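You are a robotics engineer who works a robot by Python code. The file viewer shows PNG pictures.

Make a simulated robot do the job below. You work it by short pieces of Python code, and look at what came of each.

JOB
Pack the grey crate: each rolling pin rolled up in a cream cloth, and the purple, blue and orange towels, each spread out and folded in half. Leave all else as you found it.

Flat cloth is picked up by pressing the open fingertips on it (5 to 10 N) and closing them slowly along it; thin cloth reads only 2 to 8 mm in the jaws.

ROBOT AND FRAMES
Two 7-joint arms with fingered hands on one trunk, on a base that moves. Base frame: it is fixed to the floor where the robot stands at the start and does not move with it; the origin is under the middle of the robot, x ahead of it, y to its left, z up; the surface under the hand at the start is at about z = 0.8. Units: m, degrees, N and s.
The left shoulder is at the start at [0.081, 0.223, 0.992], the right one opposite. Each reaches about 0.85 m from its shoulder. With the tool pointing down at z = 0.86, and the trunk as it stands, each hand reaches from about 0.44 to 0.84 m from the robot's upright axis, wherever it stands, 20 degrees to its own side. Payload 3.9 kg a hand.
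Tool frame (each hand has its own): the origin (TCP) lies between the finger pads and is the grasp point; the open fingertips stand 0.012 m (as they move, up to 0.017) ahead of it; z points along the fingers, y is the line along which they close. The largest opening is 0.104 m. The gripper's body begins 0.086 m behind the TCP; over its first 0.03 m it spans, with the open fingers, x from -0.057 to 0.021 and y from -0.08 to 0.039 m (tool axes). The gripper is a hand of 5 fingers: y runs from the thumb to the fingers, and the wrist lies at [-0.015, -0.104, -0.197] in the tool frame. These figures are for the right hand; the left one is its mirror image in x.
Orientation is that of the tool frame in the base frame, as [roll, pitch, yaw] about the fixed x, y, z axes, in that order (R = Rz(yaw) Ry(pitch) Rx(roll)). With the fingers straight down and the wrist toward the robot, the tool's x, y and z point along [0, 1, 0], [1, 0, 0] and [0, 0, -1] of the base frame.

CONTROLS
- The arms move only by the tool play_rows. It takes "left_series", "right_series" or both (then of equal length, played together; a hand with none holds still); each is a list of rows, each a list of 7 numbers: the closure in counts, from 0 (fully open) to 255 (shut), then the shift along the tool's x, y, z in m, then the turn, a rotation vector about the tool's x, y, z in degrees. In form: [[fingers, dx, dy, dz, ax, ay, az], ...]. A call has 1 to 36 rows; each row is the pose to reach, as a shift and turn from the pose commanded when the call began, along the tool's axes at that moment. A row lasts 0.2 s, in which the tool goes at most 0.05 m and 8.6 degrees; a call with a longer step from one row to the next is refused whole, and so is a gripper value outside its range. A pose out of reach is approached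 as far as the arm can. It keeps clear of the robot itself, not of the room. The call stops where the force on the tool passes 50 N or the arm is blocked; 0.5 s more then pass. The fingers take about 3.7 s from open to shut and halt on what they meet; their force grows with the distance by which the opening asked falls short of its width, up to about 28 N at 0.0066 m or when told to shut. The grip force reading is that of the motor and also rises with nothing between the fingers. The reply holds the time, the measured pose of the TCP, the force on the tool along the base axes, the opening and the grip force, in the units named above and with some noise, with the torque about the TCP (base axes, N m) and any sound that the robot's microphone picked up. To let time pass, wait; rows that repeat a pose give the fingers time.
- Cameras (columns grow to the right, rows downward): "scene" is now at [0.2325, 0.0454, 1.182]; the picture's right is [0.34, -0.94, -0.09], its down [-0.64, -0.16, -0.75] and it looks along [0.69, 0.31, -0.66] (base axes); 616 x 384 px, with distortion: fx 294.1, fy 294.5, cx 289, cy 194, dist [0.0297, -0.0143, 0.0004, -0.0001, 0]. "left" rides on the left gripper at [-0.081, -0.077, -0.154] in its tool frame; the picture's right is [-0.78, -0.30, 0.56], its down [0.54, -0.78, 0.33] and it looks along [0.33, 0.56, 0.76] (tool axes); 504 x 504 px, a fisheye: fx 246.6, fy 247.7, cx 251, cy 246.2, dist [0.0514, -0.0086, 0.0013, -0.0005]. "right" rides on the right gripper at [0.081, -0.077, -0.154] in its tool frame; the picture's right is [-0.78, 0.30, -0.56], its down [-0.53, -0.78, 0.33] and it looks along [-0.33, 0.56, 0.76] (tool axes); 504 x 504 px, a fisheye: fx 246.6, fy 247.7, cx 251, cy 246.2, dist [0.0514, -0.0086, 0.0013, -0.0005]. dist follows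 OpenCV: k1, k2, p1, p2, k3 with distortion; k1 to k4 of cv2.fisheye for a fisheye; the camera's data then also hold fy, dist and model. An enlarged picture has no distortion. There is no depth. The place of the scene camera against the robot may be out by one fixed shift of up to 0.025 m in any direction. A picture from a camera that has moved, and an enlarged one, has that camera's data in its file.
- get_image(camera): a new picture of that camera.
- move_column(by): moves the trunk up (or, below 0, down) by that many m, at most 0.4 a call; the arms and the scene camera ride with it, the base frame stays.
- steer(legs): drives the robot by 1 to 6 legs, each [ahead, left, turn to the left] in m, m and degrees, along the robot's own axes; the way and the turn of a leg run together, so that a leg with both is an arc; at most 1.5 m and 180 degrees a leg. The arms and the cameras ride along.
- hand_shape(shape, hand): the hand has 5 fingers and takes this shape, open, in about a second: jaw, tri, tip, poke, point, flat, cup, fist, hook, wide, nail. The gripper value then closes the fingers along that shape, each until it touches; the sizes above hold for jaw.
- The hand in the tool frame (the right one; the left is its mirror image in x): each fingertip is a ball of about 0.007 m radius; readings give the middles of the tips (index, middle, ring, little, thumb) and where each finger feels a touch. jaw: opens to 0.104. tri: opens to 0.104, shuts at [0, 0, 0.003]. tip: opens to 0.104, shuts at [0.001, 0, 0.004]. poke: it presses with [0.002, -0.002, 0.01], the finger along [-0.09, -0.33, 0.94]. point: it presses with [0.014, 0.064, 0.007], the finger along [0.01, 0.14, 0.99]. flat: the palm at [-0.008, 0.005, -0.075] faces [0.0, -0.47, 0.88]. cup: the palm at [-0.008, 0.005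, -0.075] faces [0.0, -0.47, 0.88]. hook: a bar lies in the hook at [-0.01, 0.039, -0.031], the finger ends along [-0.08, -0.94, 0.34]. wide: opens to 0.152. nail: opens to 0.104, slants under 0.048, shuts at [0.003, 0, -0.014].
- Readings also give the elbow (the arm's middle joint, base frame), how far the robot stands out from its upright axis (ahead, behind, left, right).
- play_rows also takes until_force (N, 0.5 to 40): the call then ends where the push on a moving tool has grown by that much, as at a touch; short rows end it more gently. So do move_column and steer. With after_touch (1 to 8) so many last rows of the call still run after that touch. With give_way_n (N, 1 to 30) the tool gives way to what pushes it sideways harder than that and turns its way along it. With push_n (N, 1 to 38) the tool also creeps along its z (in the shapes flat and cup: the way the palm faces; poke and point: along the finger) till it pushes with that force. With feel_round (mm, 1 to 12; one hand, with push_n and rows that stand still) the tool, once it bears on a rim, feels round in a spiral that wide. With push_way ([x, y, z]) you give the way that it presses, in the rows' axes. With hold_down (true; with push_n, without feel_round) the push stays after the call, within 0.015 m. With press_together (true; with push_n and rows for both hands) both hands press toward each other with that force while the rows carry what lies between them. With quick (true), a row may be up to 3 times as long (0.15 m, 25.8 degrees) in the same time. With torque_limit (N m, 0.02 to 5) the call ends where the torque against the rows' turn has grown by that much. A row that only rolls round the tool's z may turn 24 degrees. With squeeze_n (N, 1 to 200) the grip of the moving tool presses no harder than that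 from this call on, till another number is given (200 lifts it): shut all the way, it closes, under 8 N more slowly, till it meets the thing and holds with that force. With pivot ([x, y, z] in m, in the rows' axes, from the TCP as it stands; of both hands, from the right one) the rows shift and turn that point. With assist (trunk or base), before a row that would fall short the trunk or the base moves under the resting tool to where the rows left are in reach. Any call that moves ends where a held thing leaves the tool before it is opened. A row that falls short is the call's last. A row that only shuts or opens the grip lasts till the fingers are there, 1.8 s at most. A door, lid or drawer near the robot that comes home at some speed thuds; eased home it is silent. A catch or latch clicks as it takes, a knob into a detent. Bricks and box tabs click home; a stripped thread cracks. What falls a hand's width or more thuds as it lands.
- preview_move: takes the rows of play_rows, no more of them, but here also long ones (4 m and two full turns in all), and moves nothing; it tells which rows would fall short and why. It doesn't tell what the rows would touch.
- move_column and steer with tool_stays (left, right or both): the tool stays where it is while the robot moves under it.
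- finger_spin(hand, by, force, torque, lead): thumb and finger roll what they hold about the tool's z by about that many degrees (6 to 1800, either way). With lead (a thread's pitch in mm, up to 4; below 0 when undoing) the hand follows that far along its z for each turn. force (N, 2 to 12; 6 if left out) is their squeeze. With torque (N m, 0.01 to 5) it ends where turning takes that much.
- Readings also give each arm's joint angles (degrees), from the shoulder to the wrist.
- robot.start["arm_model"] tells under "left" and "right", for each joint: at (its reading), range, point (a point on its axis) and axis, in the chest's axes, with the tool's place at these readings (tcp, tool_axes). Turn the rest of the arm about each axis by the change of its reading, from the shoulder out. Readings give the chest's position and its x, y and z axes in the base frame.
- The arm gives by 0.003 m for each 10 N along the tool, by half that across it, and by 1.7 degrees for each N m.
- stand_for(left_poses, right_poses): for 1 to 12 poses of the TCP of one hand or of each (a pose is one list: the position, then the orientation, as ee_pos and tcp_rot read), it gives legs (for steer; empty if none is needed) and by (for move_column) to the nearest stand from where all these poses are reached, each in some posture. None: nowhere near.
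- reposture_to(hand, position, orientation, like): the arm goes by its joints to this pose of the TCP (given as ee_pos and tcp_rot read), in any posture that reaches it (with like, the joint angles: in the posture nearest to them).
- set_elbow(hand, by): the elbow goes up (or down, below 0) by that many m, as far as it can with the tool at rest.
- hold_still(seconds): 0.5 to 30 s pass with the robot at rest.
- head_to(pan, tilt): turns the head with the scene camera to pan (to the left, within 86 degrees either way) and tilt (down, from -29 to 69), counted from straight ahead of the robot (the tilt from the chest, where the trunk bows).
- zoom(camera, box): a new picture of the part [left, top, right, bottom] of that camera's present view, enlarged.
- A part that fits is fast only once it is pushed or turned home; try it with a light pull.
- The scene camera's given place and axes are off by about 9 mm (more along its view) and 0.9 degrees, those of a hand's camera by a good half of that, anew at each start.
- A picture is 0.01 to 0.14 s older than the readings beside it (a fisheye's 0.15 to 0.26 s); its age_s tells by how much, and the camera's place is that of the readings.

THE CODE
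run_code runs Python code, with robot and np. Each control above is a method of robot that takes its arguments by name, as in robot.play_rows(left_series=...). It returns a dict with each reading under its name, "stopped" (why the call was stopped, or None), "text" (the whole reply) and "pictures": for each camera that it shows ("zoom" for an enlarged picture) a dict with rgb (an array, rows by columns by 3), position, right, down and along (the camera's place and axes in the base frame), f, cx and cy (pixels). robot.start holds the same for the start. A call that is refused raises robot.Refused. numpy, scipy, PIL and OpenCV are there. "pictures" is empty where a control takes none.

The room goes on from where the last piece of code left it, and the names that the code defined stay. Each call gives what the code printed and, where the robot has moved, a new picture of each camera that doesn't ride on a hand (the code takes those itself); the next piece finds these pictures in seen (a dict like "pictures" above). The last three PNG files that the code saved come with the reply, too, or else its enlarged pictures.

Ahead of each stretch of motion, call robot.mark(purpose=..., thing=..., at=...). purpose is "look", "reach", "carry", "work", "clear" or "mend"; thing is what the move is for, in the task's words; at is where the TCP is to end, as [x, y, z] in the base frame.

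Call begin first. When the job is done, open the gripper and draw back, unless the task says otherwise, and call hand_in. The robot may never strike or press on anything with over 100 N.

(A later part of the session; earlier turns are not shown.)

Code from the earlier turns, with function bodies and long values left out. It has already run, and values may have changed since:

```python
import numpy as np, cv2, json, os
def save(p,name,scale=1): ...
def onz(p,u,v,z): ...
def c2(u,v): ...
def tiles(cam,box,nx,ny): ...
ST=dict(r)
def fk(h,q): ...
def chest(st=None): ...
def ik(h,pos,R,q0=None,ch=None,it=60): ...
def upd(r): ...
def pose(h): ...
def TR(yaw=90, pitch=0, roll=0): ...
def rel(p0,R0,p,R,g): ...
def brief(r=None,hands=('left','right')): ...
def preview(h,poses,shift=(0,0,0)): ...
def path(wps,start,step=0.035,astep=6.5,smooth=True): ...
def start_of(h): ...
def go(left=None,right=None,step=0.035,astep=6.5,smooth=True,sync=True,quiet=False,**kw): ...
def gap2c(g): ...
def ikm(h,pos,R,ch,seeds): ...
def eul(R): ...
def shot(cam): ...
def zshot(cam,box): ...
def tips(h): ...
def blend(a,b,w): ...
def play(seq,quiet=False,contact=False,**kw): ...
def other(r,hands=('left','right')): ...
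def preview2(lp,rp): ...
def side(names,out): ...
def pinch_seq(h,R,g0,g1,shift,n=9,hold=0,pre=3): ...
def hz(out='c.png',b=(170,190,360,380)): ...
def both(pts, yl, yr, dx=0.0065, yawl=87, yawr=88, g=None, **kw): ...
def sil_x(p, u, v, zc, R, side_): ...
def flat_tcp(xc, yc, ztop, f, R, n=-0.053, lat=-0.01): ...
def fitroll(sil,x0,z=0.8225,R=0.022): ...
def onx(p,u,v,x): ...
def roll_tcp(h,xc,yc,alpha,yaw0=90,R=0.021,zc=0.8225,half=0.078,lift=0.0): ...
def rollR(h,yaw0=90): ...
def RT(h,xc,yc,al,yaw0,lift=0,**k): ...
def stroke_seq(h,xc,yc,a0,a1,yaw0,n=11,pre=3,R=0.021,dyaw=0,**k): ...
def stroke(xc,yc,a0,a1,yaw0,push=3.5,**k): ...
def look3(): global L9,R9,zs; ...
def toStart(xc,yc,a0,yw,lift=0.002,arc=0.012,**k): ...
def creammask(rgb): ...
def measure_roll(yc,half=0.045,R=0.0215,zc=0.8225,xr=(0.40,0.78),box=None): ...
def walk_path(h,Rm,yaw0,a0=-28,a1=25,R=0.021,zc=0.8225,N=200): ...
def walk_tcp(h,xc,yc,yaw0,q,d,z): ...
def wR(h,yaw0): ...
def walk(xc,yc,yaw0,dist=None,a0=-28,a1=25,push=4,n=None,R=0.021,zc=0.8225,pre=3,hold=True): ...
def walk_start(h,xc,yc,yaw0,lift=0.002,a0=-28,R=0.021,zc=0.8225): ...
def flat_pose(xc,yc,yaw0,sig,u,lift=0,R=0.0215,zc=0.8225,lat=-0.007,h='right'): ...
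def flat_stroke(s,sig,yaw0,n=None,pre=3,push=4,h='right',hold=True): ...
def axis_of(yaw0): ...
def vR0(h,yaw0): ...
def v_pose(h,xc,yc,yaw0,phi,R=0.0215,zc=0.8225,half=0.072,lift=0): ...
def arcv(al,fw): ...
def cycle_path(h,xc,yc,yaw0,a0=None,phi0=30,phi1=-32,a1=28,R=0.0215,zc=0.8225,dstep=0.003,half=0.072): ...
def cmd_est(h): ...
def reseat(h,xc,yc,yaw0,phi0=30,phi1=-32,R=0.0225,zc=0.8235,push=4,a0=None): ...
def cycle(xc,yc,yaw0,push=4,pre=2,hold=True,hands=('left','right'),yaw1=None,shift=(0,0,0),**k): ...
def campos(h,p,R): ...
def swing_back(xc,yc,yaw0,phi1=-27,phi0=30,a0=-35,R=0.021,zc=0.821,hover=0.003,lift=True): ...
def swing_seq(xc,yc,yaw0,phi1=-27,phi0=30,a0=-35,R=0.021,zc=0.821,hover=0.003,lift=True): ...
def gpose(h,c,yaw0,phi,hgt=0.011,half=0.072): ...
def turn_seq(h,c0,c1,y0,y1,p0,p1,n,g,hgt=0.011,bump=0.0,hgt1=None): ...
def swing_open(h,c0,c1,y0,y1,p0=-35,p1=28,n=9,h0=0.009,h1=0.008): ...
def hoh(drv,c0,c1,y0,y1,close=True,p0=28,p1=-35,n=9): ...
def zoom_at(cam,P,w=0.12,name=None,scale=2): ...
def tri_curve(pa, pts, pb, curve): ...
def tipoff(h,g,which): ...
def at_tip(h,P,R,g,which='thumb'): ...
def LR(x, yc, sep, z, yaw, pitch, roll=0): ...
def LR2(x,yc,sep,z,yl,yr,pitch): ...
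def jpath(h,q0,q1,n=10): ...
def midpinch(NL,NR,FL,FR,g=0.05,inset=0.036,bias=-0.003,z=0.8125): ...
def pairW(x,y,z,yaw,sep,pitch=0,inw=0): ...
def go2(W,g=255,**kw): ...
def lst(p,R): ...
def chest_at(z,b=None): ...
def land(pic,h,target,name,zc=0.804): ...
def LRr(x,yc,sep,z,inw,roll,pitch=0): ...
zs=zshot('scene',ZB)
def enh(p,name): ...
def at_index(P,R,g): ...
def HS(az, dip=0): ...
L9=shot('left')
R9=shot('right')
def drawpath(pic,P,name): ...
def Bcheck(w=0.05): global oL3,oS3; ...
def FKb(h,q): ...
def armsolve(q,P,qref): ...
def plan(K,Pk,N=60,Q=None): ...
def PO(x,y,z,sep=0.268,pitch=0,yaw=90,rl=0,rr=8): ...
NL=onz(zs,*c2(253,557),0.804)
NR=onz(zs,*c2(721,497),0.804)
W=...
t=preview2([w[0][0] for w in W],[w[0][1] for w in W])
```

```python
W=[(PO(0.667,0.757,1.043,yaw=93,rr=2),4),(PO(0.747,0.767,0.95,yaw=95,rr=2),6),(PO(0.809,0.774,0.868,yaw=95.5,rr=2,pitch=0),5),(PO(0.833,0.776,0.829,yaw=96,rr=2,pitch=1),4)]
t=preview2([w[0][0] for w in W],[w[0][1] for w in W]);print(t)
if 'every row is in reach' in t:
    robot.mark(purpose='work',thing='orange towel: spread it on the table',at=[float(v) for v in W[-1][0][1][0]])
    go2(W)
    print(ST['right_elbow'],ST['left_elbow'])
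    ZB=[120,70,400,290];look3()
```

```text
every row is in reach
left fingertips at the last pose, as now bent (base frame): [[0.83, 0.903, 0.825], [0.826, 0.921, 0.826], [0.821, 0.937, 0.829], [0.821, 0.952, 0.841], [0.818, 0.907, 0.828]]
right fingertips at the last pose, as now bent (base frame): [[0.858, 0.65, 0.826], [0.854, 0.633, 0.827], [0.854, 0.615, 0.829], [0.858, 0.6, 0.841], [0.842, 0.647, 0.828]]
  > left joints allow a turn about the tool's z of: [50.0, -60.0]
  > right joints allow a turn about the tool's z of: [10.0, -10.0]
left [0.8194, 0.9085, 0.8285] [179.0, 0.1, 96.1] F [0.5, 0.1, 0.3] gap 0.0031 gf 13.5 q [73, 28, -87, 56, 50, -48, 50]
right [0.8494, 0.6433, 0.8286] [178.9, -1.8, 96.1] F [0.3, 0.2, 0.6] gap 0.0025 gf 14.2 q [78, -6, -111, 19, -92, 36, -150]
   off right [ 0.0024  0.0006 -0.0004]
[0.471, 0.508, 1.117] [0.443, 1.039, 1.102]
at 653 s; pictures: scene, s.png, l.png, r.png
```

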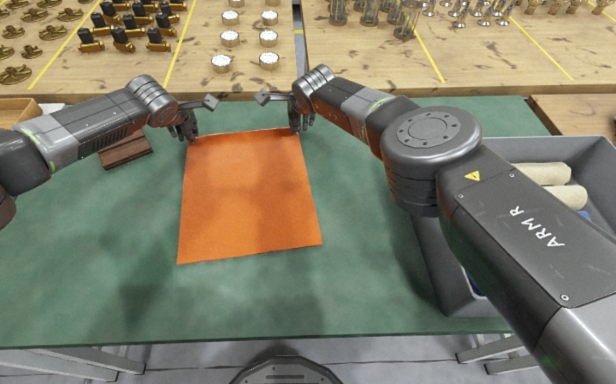

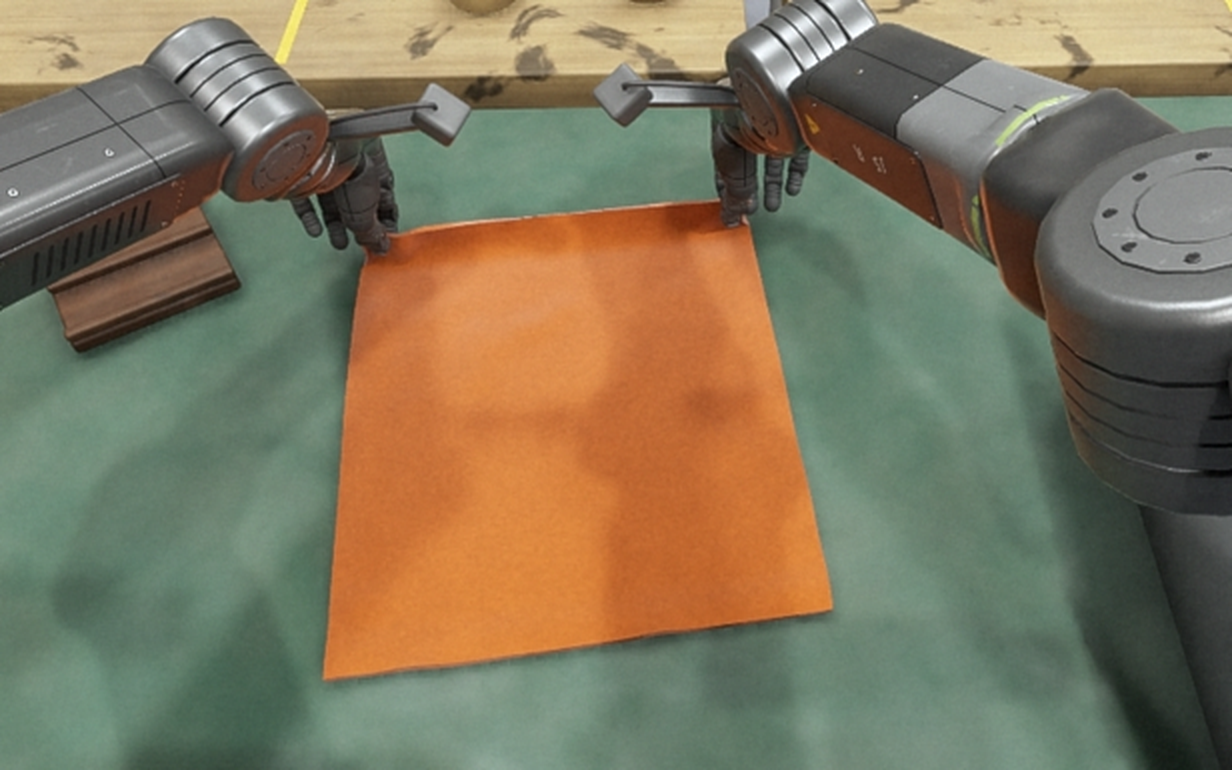

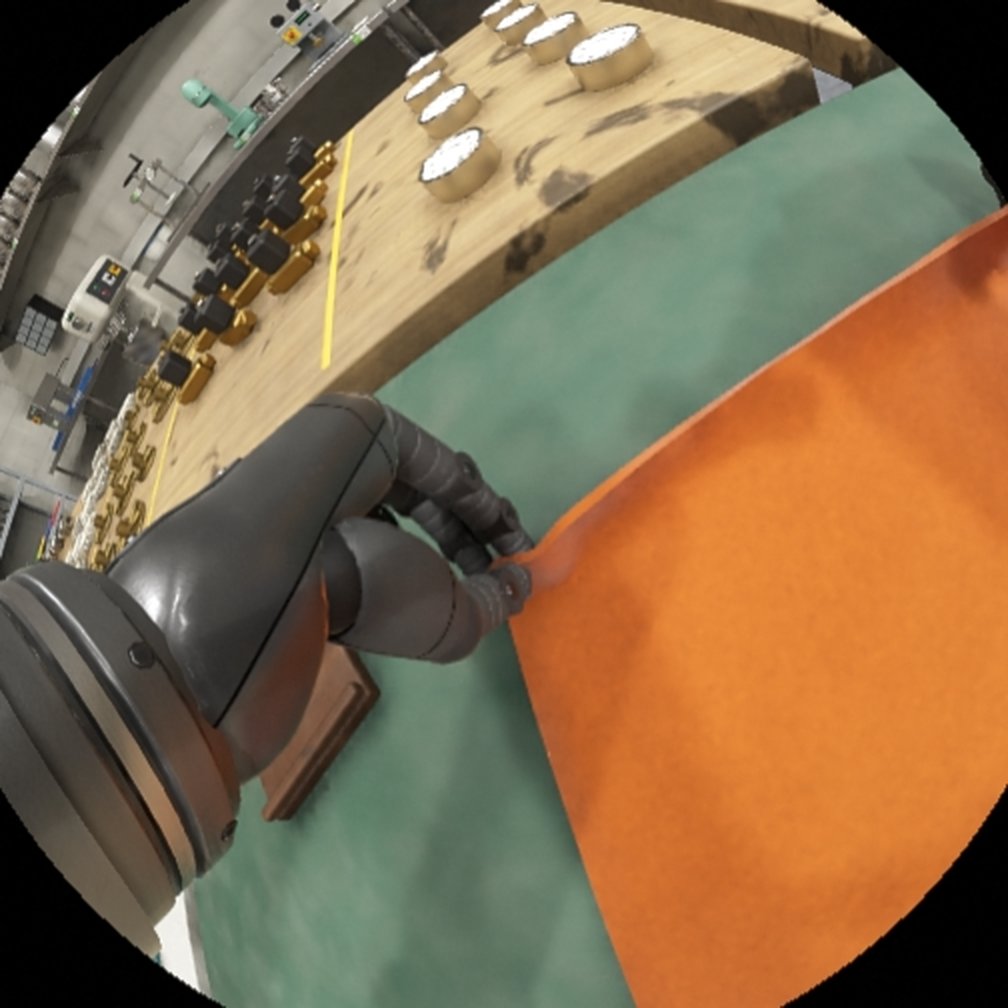

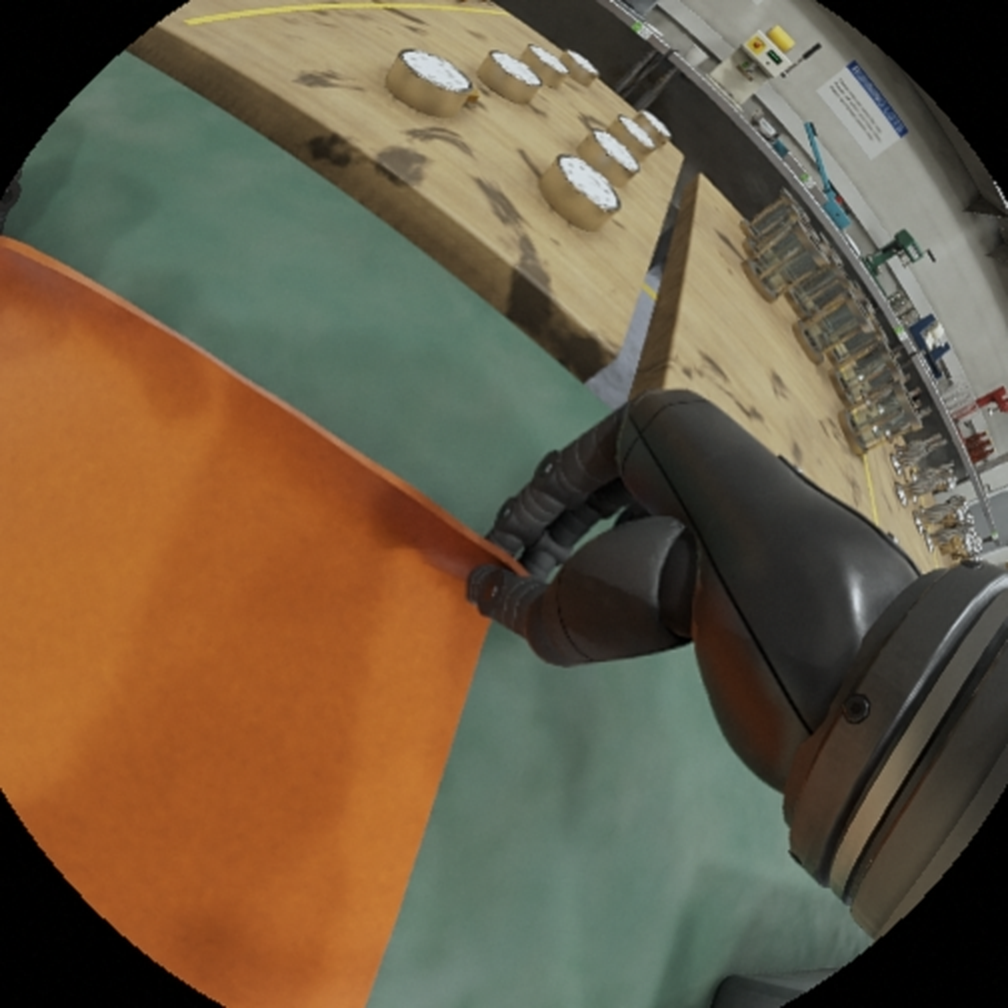

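```python
g5=gap2c(0.05)
robot.mark(purpose='clear',thing='orange towel',at=[0.84,0.643,0.87])
go2([(PO(0.833,0.776,0.831,yaw=96,rr=2,pitch=1),4,gap2c(0.035)),(PO(0.833,0.776,0.845,yaw=96,rr=2,pitch=1),3,g5),(PO(0.82,0.775,0.89,yaw=96,rr=1,pitch=1),3,g5)],g=g5)
robot.mark(purpose='reach',thing='orange towel, middle of its long sides',at=[0.688,0.65,0.81])
go2([(PO(0.76,0.77,0.92,yaw=96.5,rr=0,sep=0.25),3,g5),(PO(0.675,0.761,0.90,yaw=96.5,rr=0,sep=0.225),5,g5)],g=g5)
print(ST['right_elbow'],ST['left_elbow'])
look3()
```

```text
  > left joints allow a turn about the tool's z of: [70.0, -70.0]
  > right joints allow a turn about the tool's z of: [40.0, -20.0]
left [0.8062, 0.9089, 0.8907] [179.0, 0.1, 96.2] F [0.6, 0.1, -0.1] gap 0.0476 gf 0.1 q [78, 33, -87, 68, 52, -55, 52]
right [0.8326, 0.6413, 0.8912] [179.0, -1.2, 96.0] F [0.4, 0.0, 0.4] gap 0.0479 gf 0.1 q [86, 6, -105, 45, -110, 45, -133]
  > left joints allow a turn about the tool's z of: [200.0, -120.0]
  > right joints allow a turn about the tool's z of: [110.0, -40.0]
left [0.6622, 0.873, 0.9001] [179.9, 0.0, 96.2] F [0.8, 0.2, 0.2] gap 0.0476 gf 0.0 q [77, 47, -89, 107, 42, -71, 76]
right [0.687, 0.6482, 0.9004] [179.9, -0.1, 96.5] F [0.5, 0.2, 0.3] gap 0.0479 gf 0.1 q [93, 21, -110, 92, -128, 59, -98]
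[0.469, 0.357, 1.198] [0.392, 1.129, 1.137]
at 660 s; pictures: scene, s.png, l.png, r.png
```

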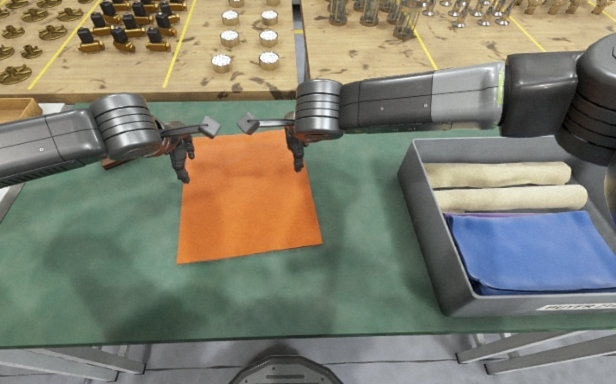

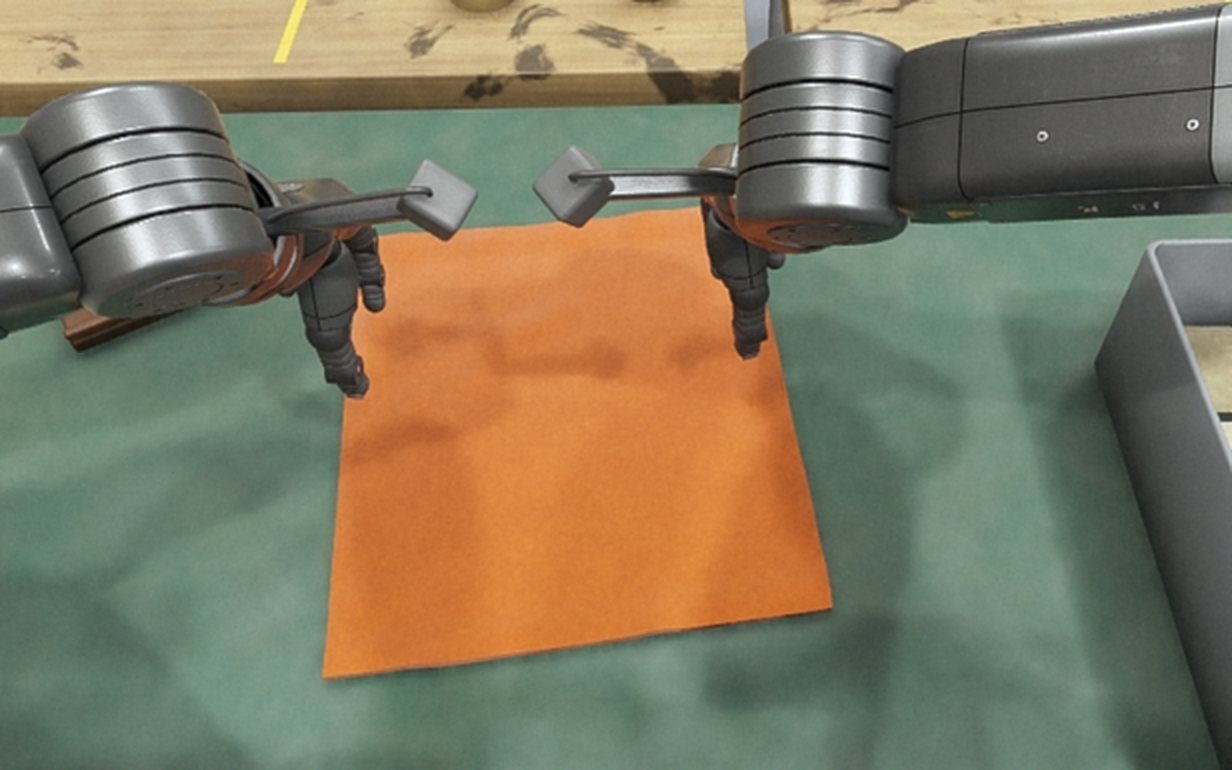

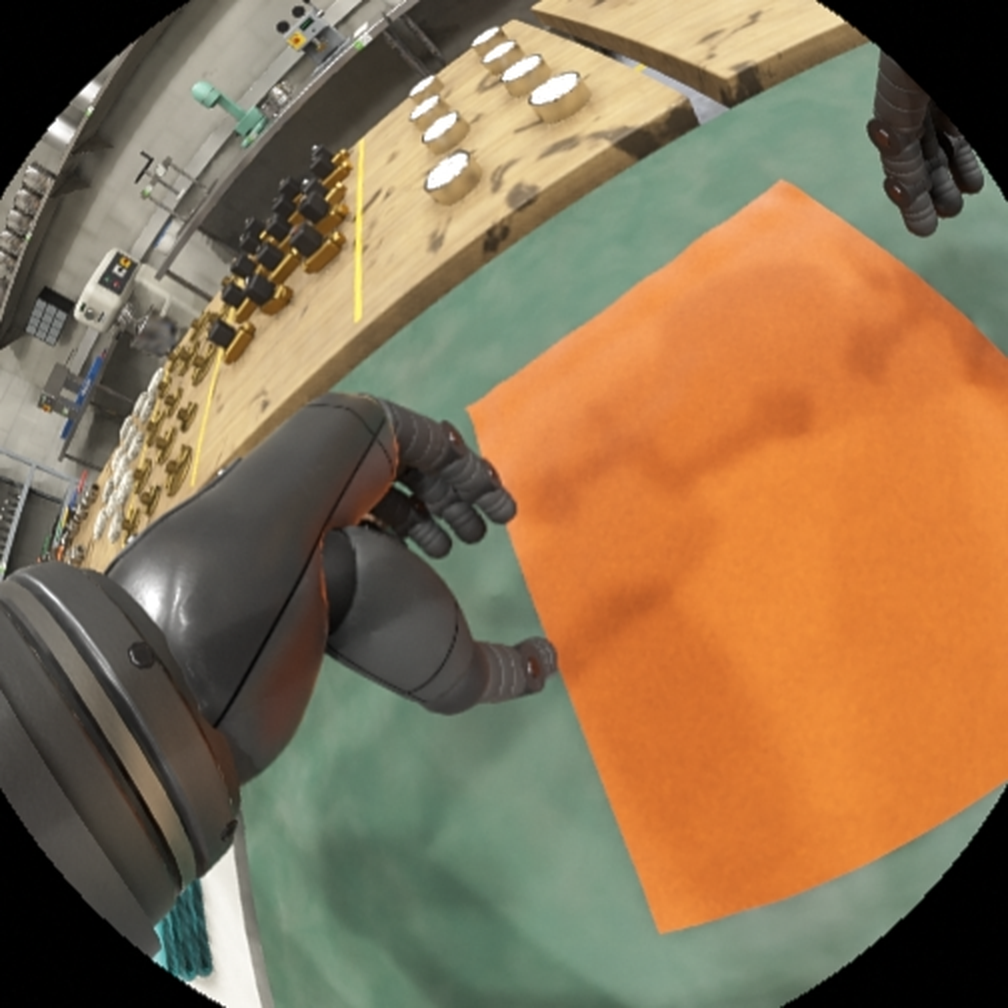

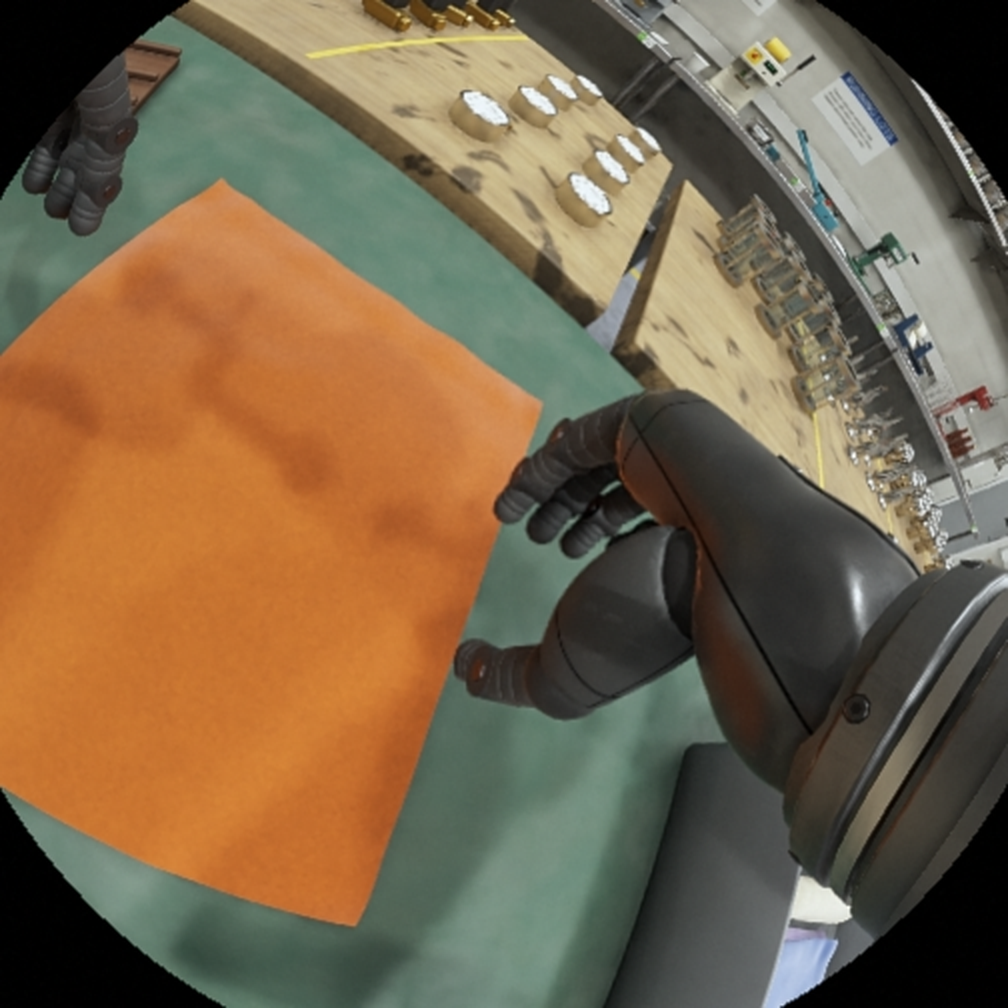

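```python
h=0.804
NLs=[onz(zs,*c2(324,679),h),onz(L9,*c2(660,934),h)];NRs=[onz(zs,*c2(832,607),h),onz(R9,*c2(357,927),h)]
FLs=[onz(L9,*c2(467,409),h),onz(R9,*c2(222,178),h)];FRs=[onz(L9,*c2(783,179),h),onz(R9,*c2(542,403),h)]
for n,a in zip(('NL','NR','FL','FR'),(NLs,NRs,FLs,FRs)): print(n,np.round(a,4).tolist())
NL=np.mean(NLs,0);NR=np.mean(NRs,0);FL=np.mean(FLs,0);FR=np.mean(FRs,0)
print([round(np.linalg.norm(a-b),3) for a,b in((NL,NR),(FL,FR),(NL,FL),(NR,FR),(NL,FR),(NR,FL))])
pL,pR,Rm,U,V=midpinch(NL,NR,FL,FR,bias=-0.012);yaw=90+np.degrees(np.arctan2(U[1],U[0]));print(pL,pR,yaw,np.linalg.norm(pL-pR))
```

```text
NL [[0.4907, 0.8872, 0.804], [0.4924, 0.8895, 0.804]]
NR [[0.5301, 0.5954, 0.804], [0.5305, 0.5936, 0.804]]
FL [[0.8516, 0.9307, 0.804], [0.8545, 0.9318, 0.804]]
FR [[0.8884, 0.6342, 0.804], [0.8872, 0.6354, 0.804]]
[np.float64(0.296), np.float64(0.299), np.float64(0.364), np.float64(0.36), np.float64(0.47), np.float64(0.466)]
[0.66487622 0.87260798 0.8159    ] [0.69270782 0.64889057 0.8159    ] 97.0914565716771 0.22544195701601727
at 660 s; pictures: none, as the robot has not moved
```

```python
cz=zshot('scene',[440,200,616,310]);save(cz,'s.png',2)
```

```text
at 660 s; pictures: s.png
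```

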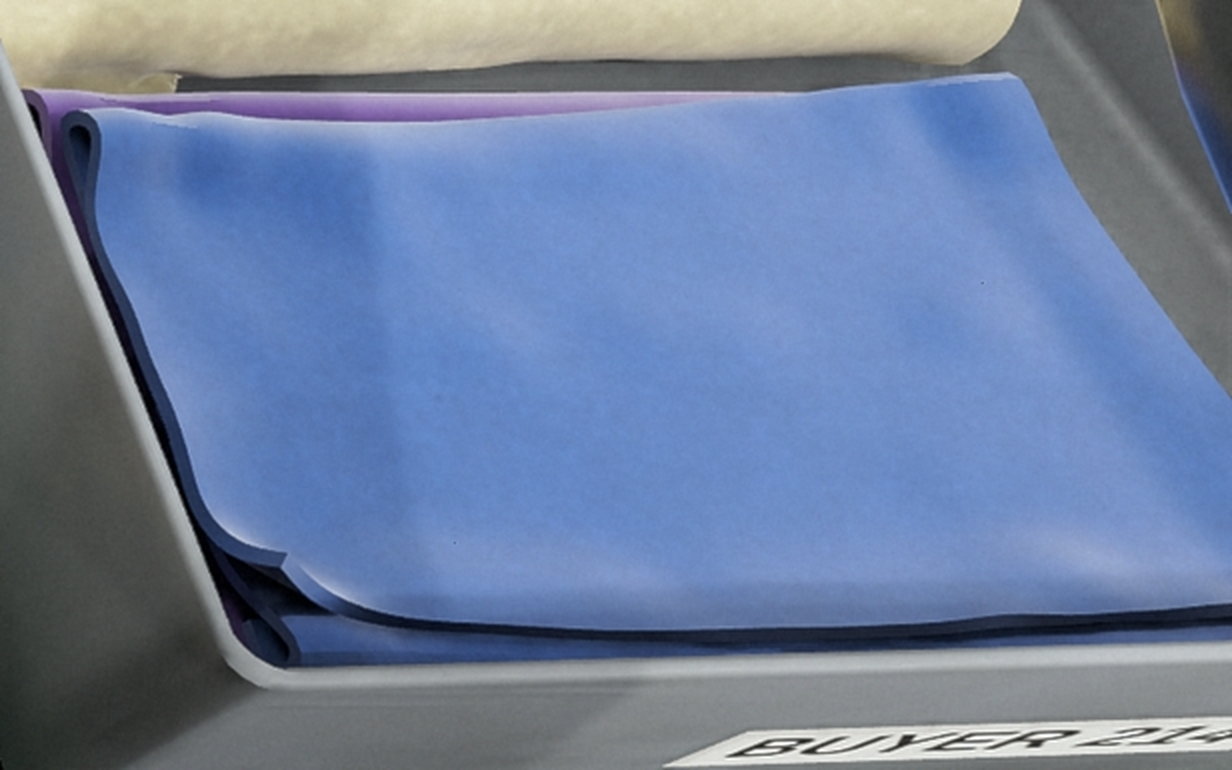

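```python
pL,pR,Rm,U,V=midpinch(NL,NR,FL,FR,bias=-0.009)
RL_,RR_=TR(yaw,0.2),TR(yaw,0.7);dz=np.array([0,0,1.])
robot.mark(purpose='reach',thing='orange towel, middle of its long sides',at=[float(v) for v in pR])
go(left=[(pL+0.02*dz,RL_,g5,4),(pL-0.004*dz,RL_,g5,4)],right=[(pR+0.02*dz,RR_,g5,4),(pR-0.004*dz,RR_,g5,4)],contact=True)
print(tips('left'),tips('right'))
```

```text
> left joints allow a turn about the tool's z of: [40.0, -150.0]
  > right joints allow a turn about the tool's z of: [100.0, -30.0]
left [0.6675, 0.8728, 0.8149] [179.8, 0.1, 97.2] F [0.1, 1.0, 4.2] gap 0.0482 gf 0.0 q [69, 43, -93, 98, 32, -64, 80]
right [0.6951, 0.6495, 0.8142] [179.4, 0.0, 97.0] F [0.1, -0.4, 4.3] gap 0.0487 gf 0.1 q [84, 17, -113, 83, -138, 52, -96]
   off left [-0.0004 -0.0002  0.003 ]
   off right [-0.0006  0.0002  0.0023]
[[0.6994 0.8708 0.8112]
 [0.6984 0.8879 0.8109]
 [0.6952 0.905  0.8153]
 [0.6969 0.9199 0.8266]
 [0.6342 0.8697 0.812 ]] [[0.7257 0.6592 0.8104]
 [0.7285 0.6425 0.8111]
 [0.73   0.6255 0.8134]
 [0.7333 0.6117 0.8265]
 [0.6625 0.6455 0.8109]]
at 662 s; pictures: scene
```

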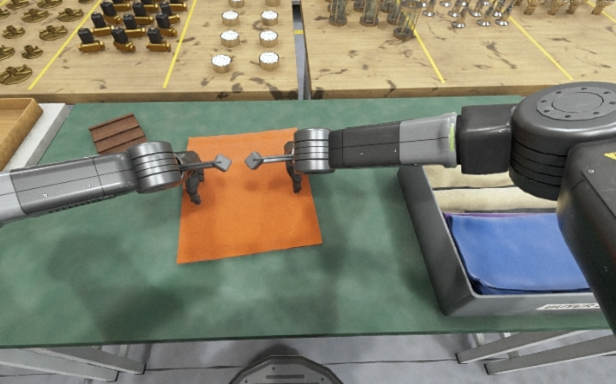

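```python
robot.mark(purpose='work',thing='orange towel: pinch up its middle line',at=[float(v) for v in pR])
r=play({'left':pinch_seq('left',RL_,0.05,0,0,n=12,hold=2,pre=5),'right':pinch_seq('right',RR_,0.05,0,0,n=12,hold=2,pre=5)},push_n=7,squeeze_n=12)
look3()
```

```text
> left_mean force: [0.96, 0.48, 6.72]
  > right_mean force: [0.79, 0.15, 6.66]
  > left joints allow a turn about the tool's z of: [40.0, -150.0]
  > right joints allow a turn about the tool's z of: [90.0, -30.0]
left [0.6687, 0.8729, 0.814] [179.6, 0.2, 97.2] F [1.0, 0.8, 7.5] gap 0.0162 gf 12.1 q [69, 43, -92, 98, 32, -63, 80]
right [0.6958, 0.6504, 0.8127] [179.1, -0.1, 97.1] F [1.0, 0.9, 7.0] gap 0.0143 gf 11.7 q [83, 17, -113, 83, -138, 52, -96]
   off left [ 0.0008 -0.0001  0.0021]
at 669 s; pictures: scene, s.png, l.png, r.png
```

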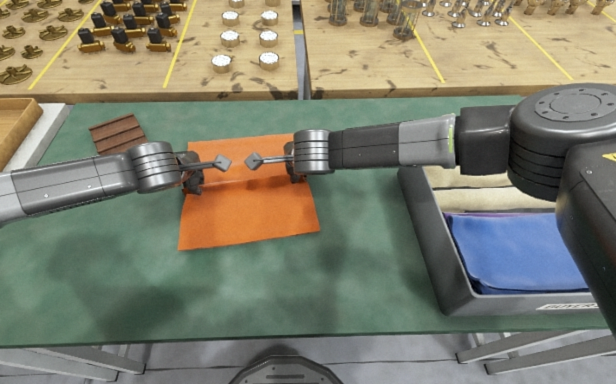

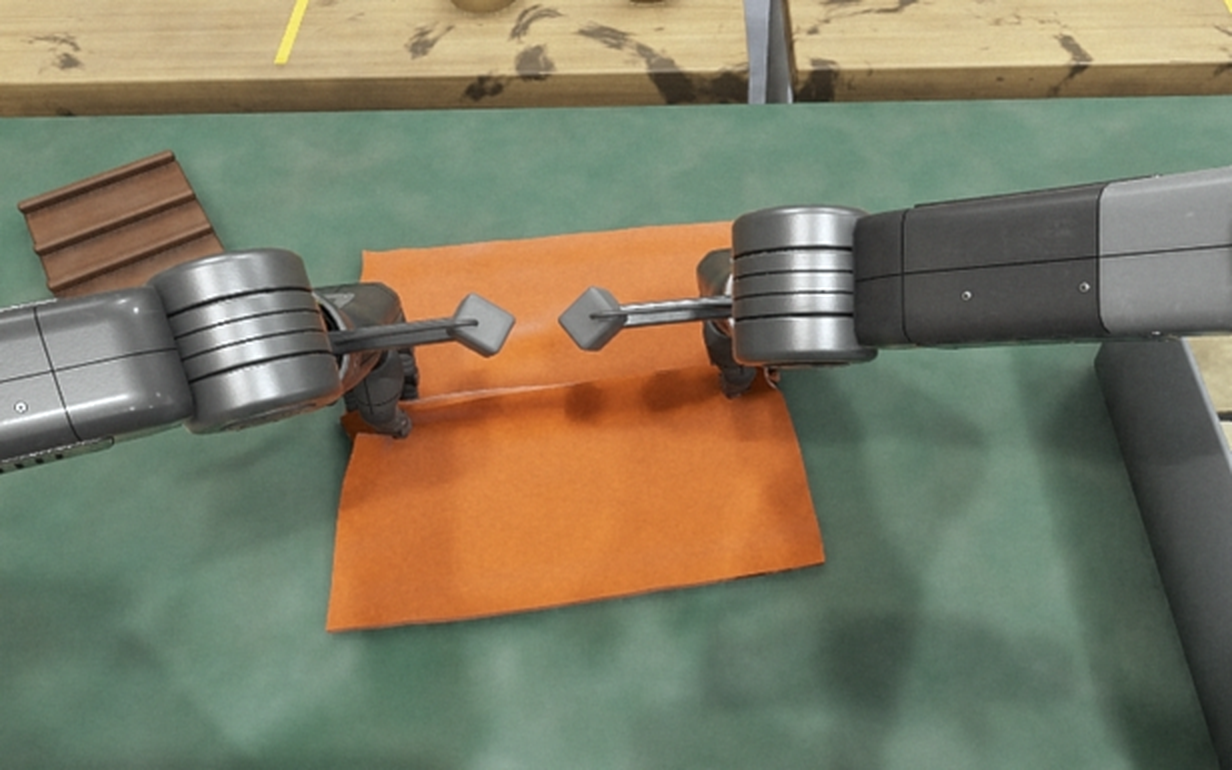

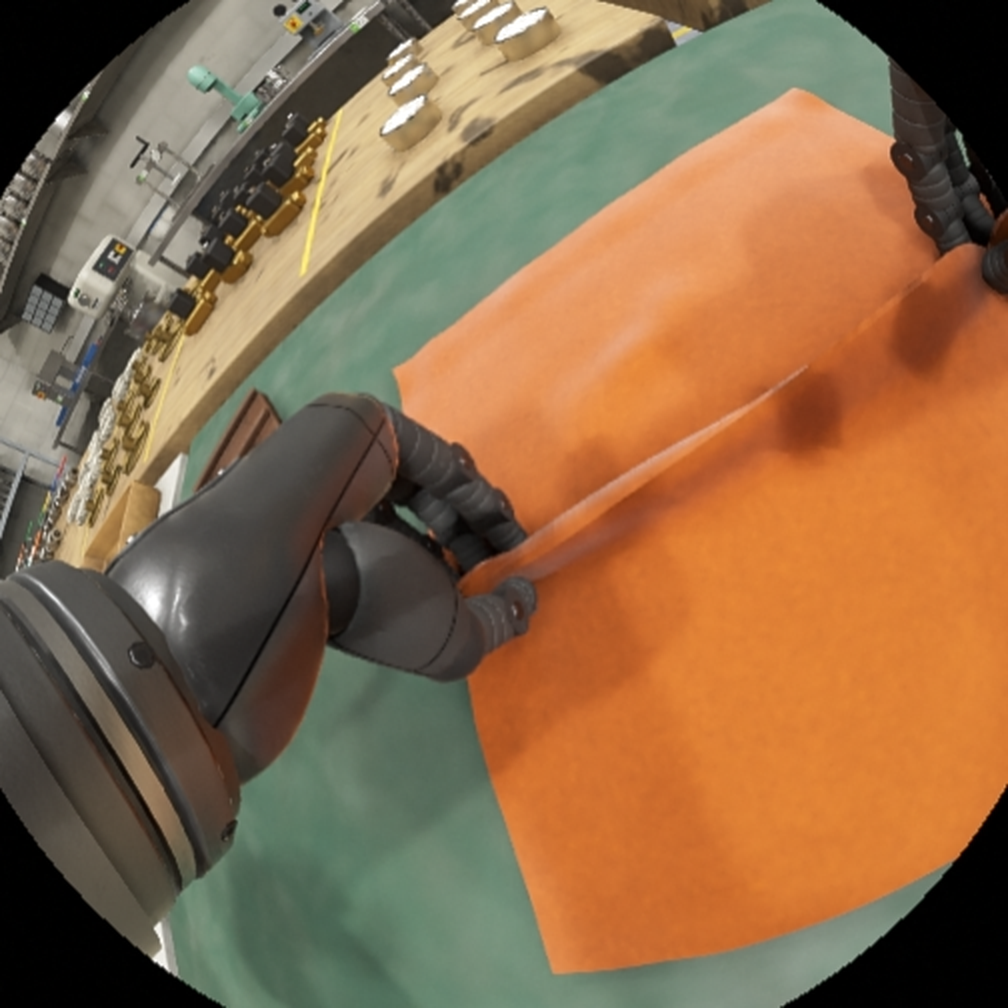

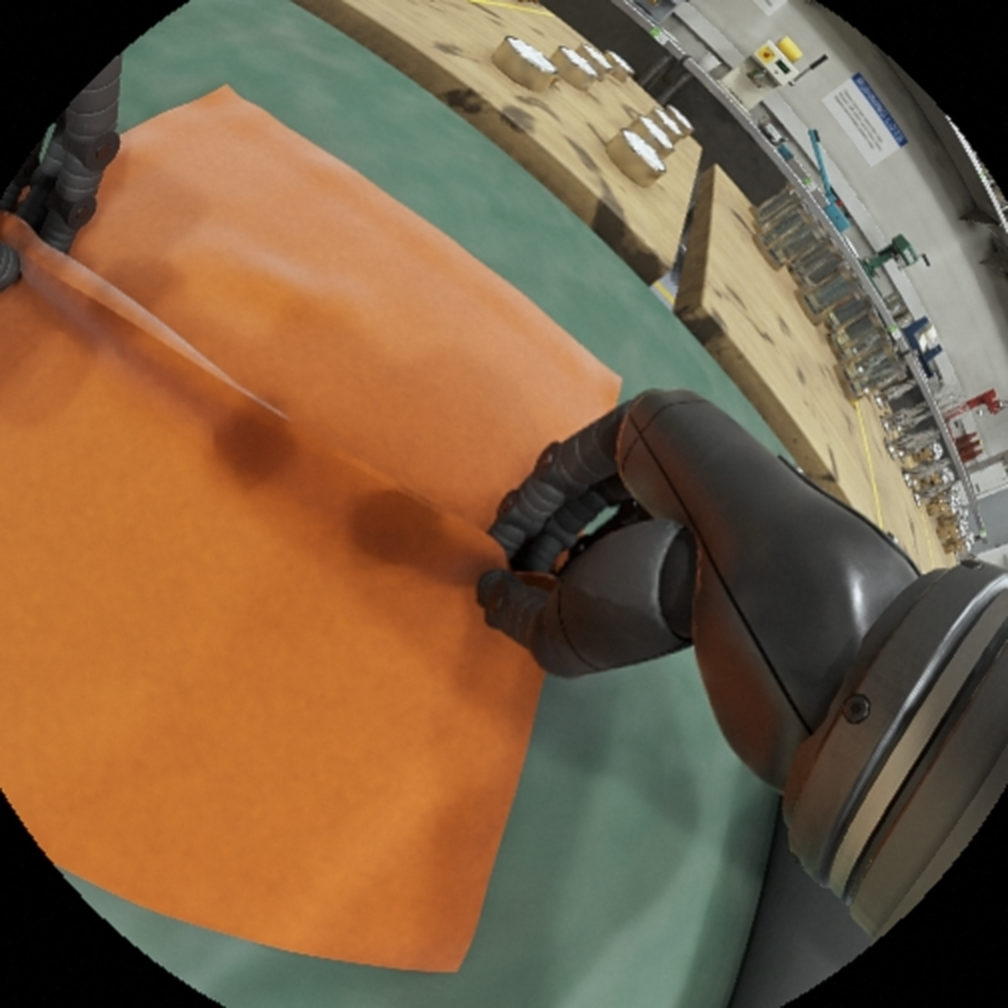

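```python
a=onz(L9,*c2(553,973),h);b=onz(R9,*c2(459,972),h);c=onz(L9,*c2(393,369),h);d_=onz(R9,*c2(621,378),h)
ql,qr_=pose('left')[0],pose('right')[0]
print('near',(ql-a)@U,(qr_-b)@U,'far',(c-ql)@U,(d_-qr_)@U)
m=(ql+qr_)/2;sep=np.linalg.norm((ql-qr_)[:2]);print(m,sep)
bx=ST.get('base_pos',None);print([k for k in ST if 'base' in k or 'robot' in k])
W=[(pairW(m[0],m[1],0.83,yaw,sep+0.001,0.4),3),(pairW(m[0],m[1],0.90,yaw,sep+0.002),4),(pairW(m[0]-0.005,m[1],1.0,yaw,sep+0.002),5),(pairW(0.62,0.725,1.08,93,sep+0.002),5),(pairW(0.53,0.68,1.115,90,sep+0.002),7)]
t=preview2([w[0][0] for w in W],[w[0][1] for w in W]);print(t)
if 'every row is in reach' in t:
    robot.mark(purpose='work',thing='orange towel: fold it in half',at=[0.53,0.567,1.115])
    go2(W);print(ST['right_elbow'],ST['left_elbow'])
    ZB=[150,60,450,300];look3()
```

```text
near 0.1439990524302513 0.1412227369559177 far 0.1751997635067424 0.16770878500810454
[0.68225 0.76165 0.81335] 0.2241442838887488
['robot x, y, heading']
every row is in reach
left fingertips at the last pose, as now bent (base frame): [[0.543, 0.787, 1.106], [0.544, 0.804, 1.107], [0.54, 0.821, 1.11], [0.541, 0.835, 1.122], [0.521, 0.792, 1.109]]
right fingertips at the last pose, as now bent (base frame): [[0.542, 0.572, 1.108], [0.544, 0.555, 1.108], [0.54, 0.538, 1.111], [0.542, 0.523, 1.123], [0.525, 0.568, 1.111]]
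  > left joints allow a turn about the tool's z of: [240.0, -130.0]
  > right joints allow a turn about the tool's z of: [300.0, -60.0]
left [0.5292, 0.7934, 1.1104] [-179.8, -0.1, 90.2] F [0.4, -0.6, -0.3] gap 0.0148 gf 12.0 q [100, 41, -74, 130, 72, -101, 85]
right [0.5305, 0.566, 1.1107] [-179.8, 0.2, 90.2] F [0.2, 0.8, 0.3] gap 0.0076 gf 11.7 q [121, 42, -97, 129, -102, 84, -92]
   off left [-0.0008  0.0003 -0.0046]
   off right [ 0.0005 -0.0009 -0.0043]
[0.38, 0.252, 1.317] [0.417, 1.103, 1.24]
at 675 s; pictures: scene, s.png, l.png, r.png
```

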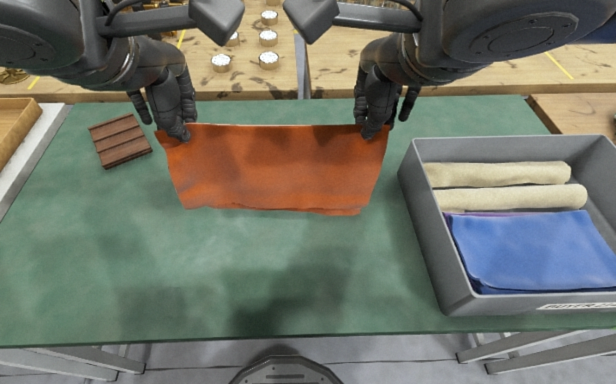

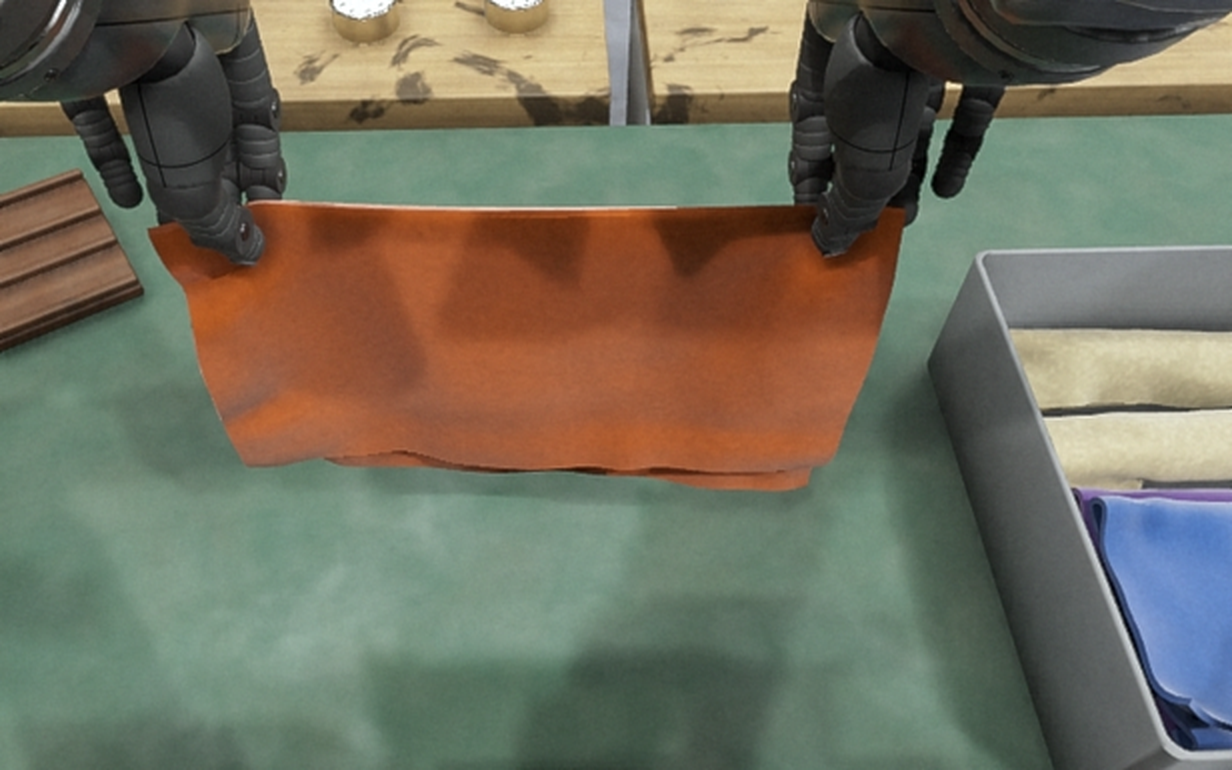

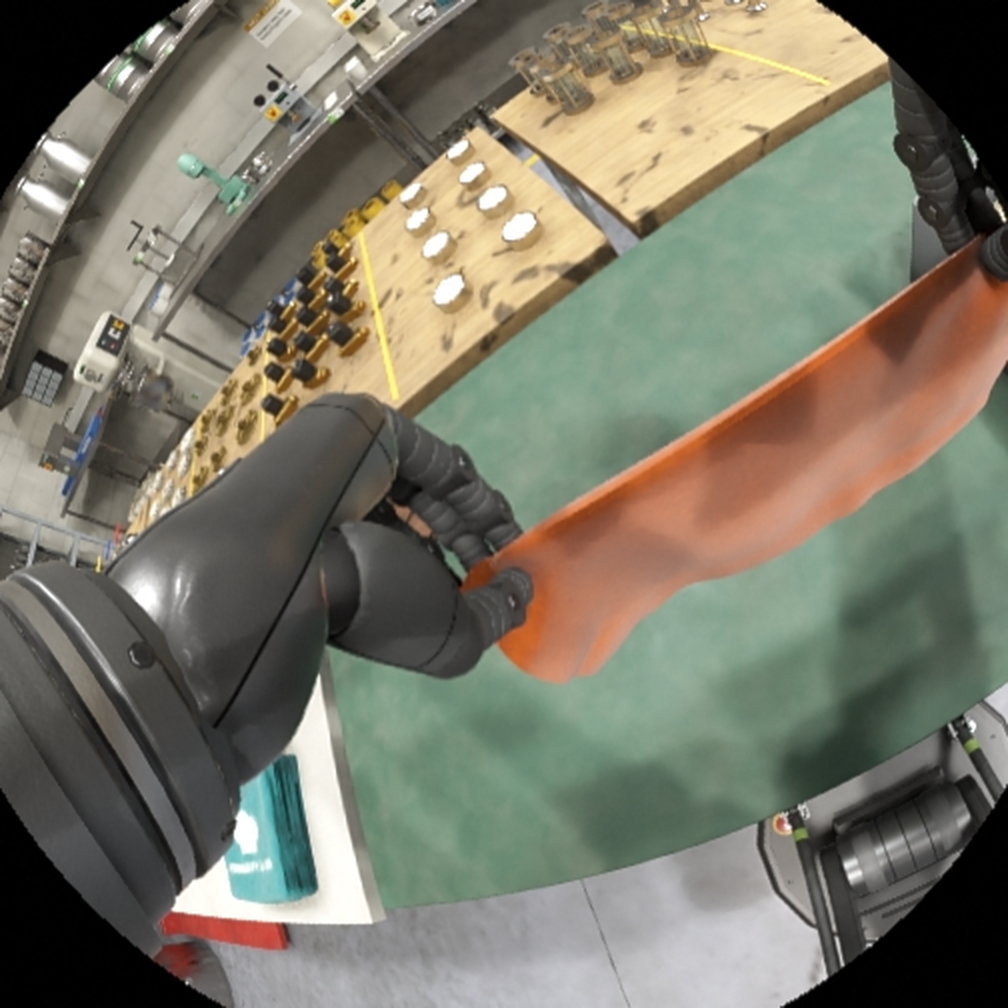

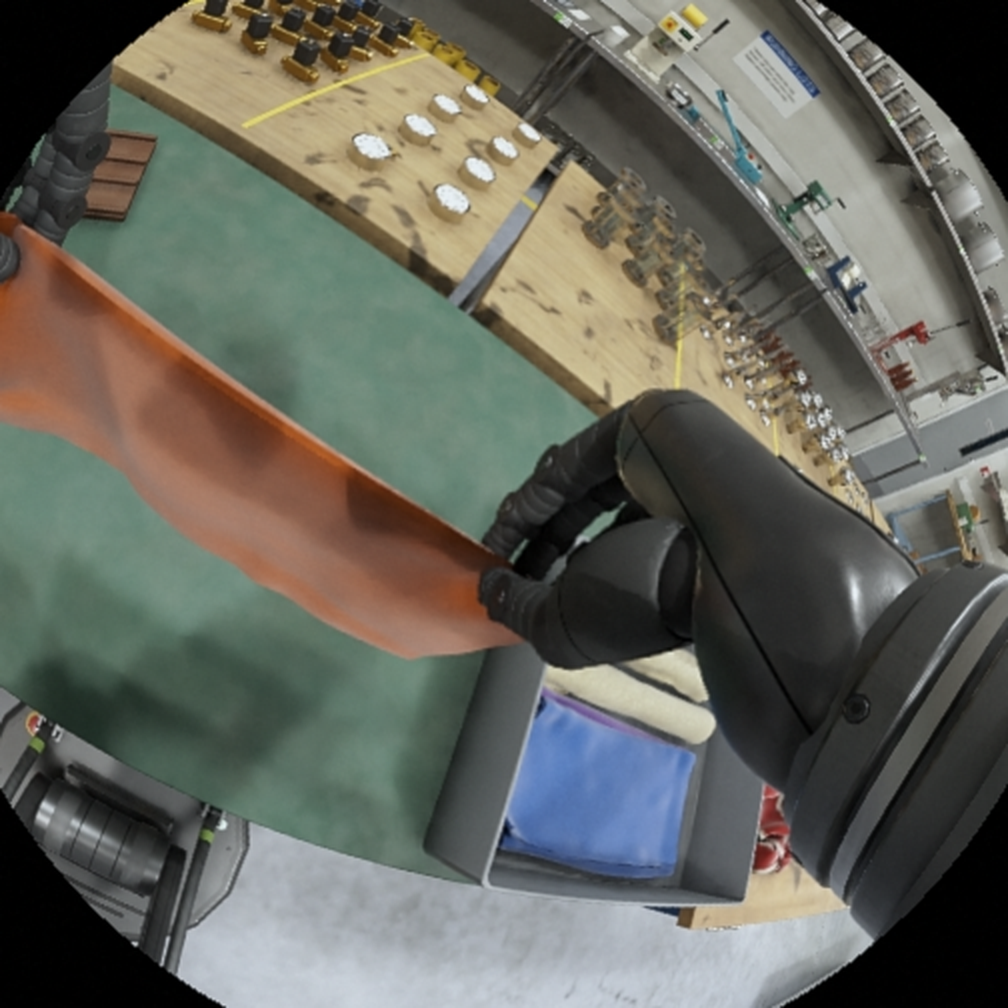

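```python
a1=zshot('scene',[160,160,280,235]);a2=zshot('right',[235,330,365,460]);a3=zshot('left',[230,270,350,390])
save(a1,'s.png',2);save(a2,'r.png',2);save(a3,'l.png',2)
print(ST['robot x, y, heading'])
```

```text
[0.14, 0.6787, -0.3]
at 678 s; pictures: s.png, r.png, l.png
```

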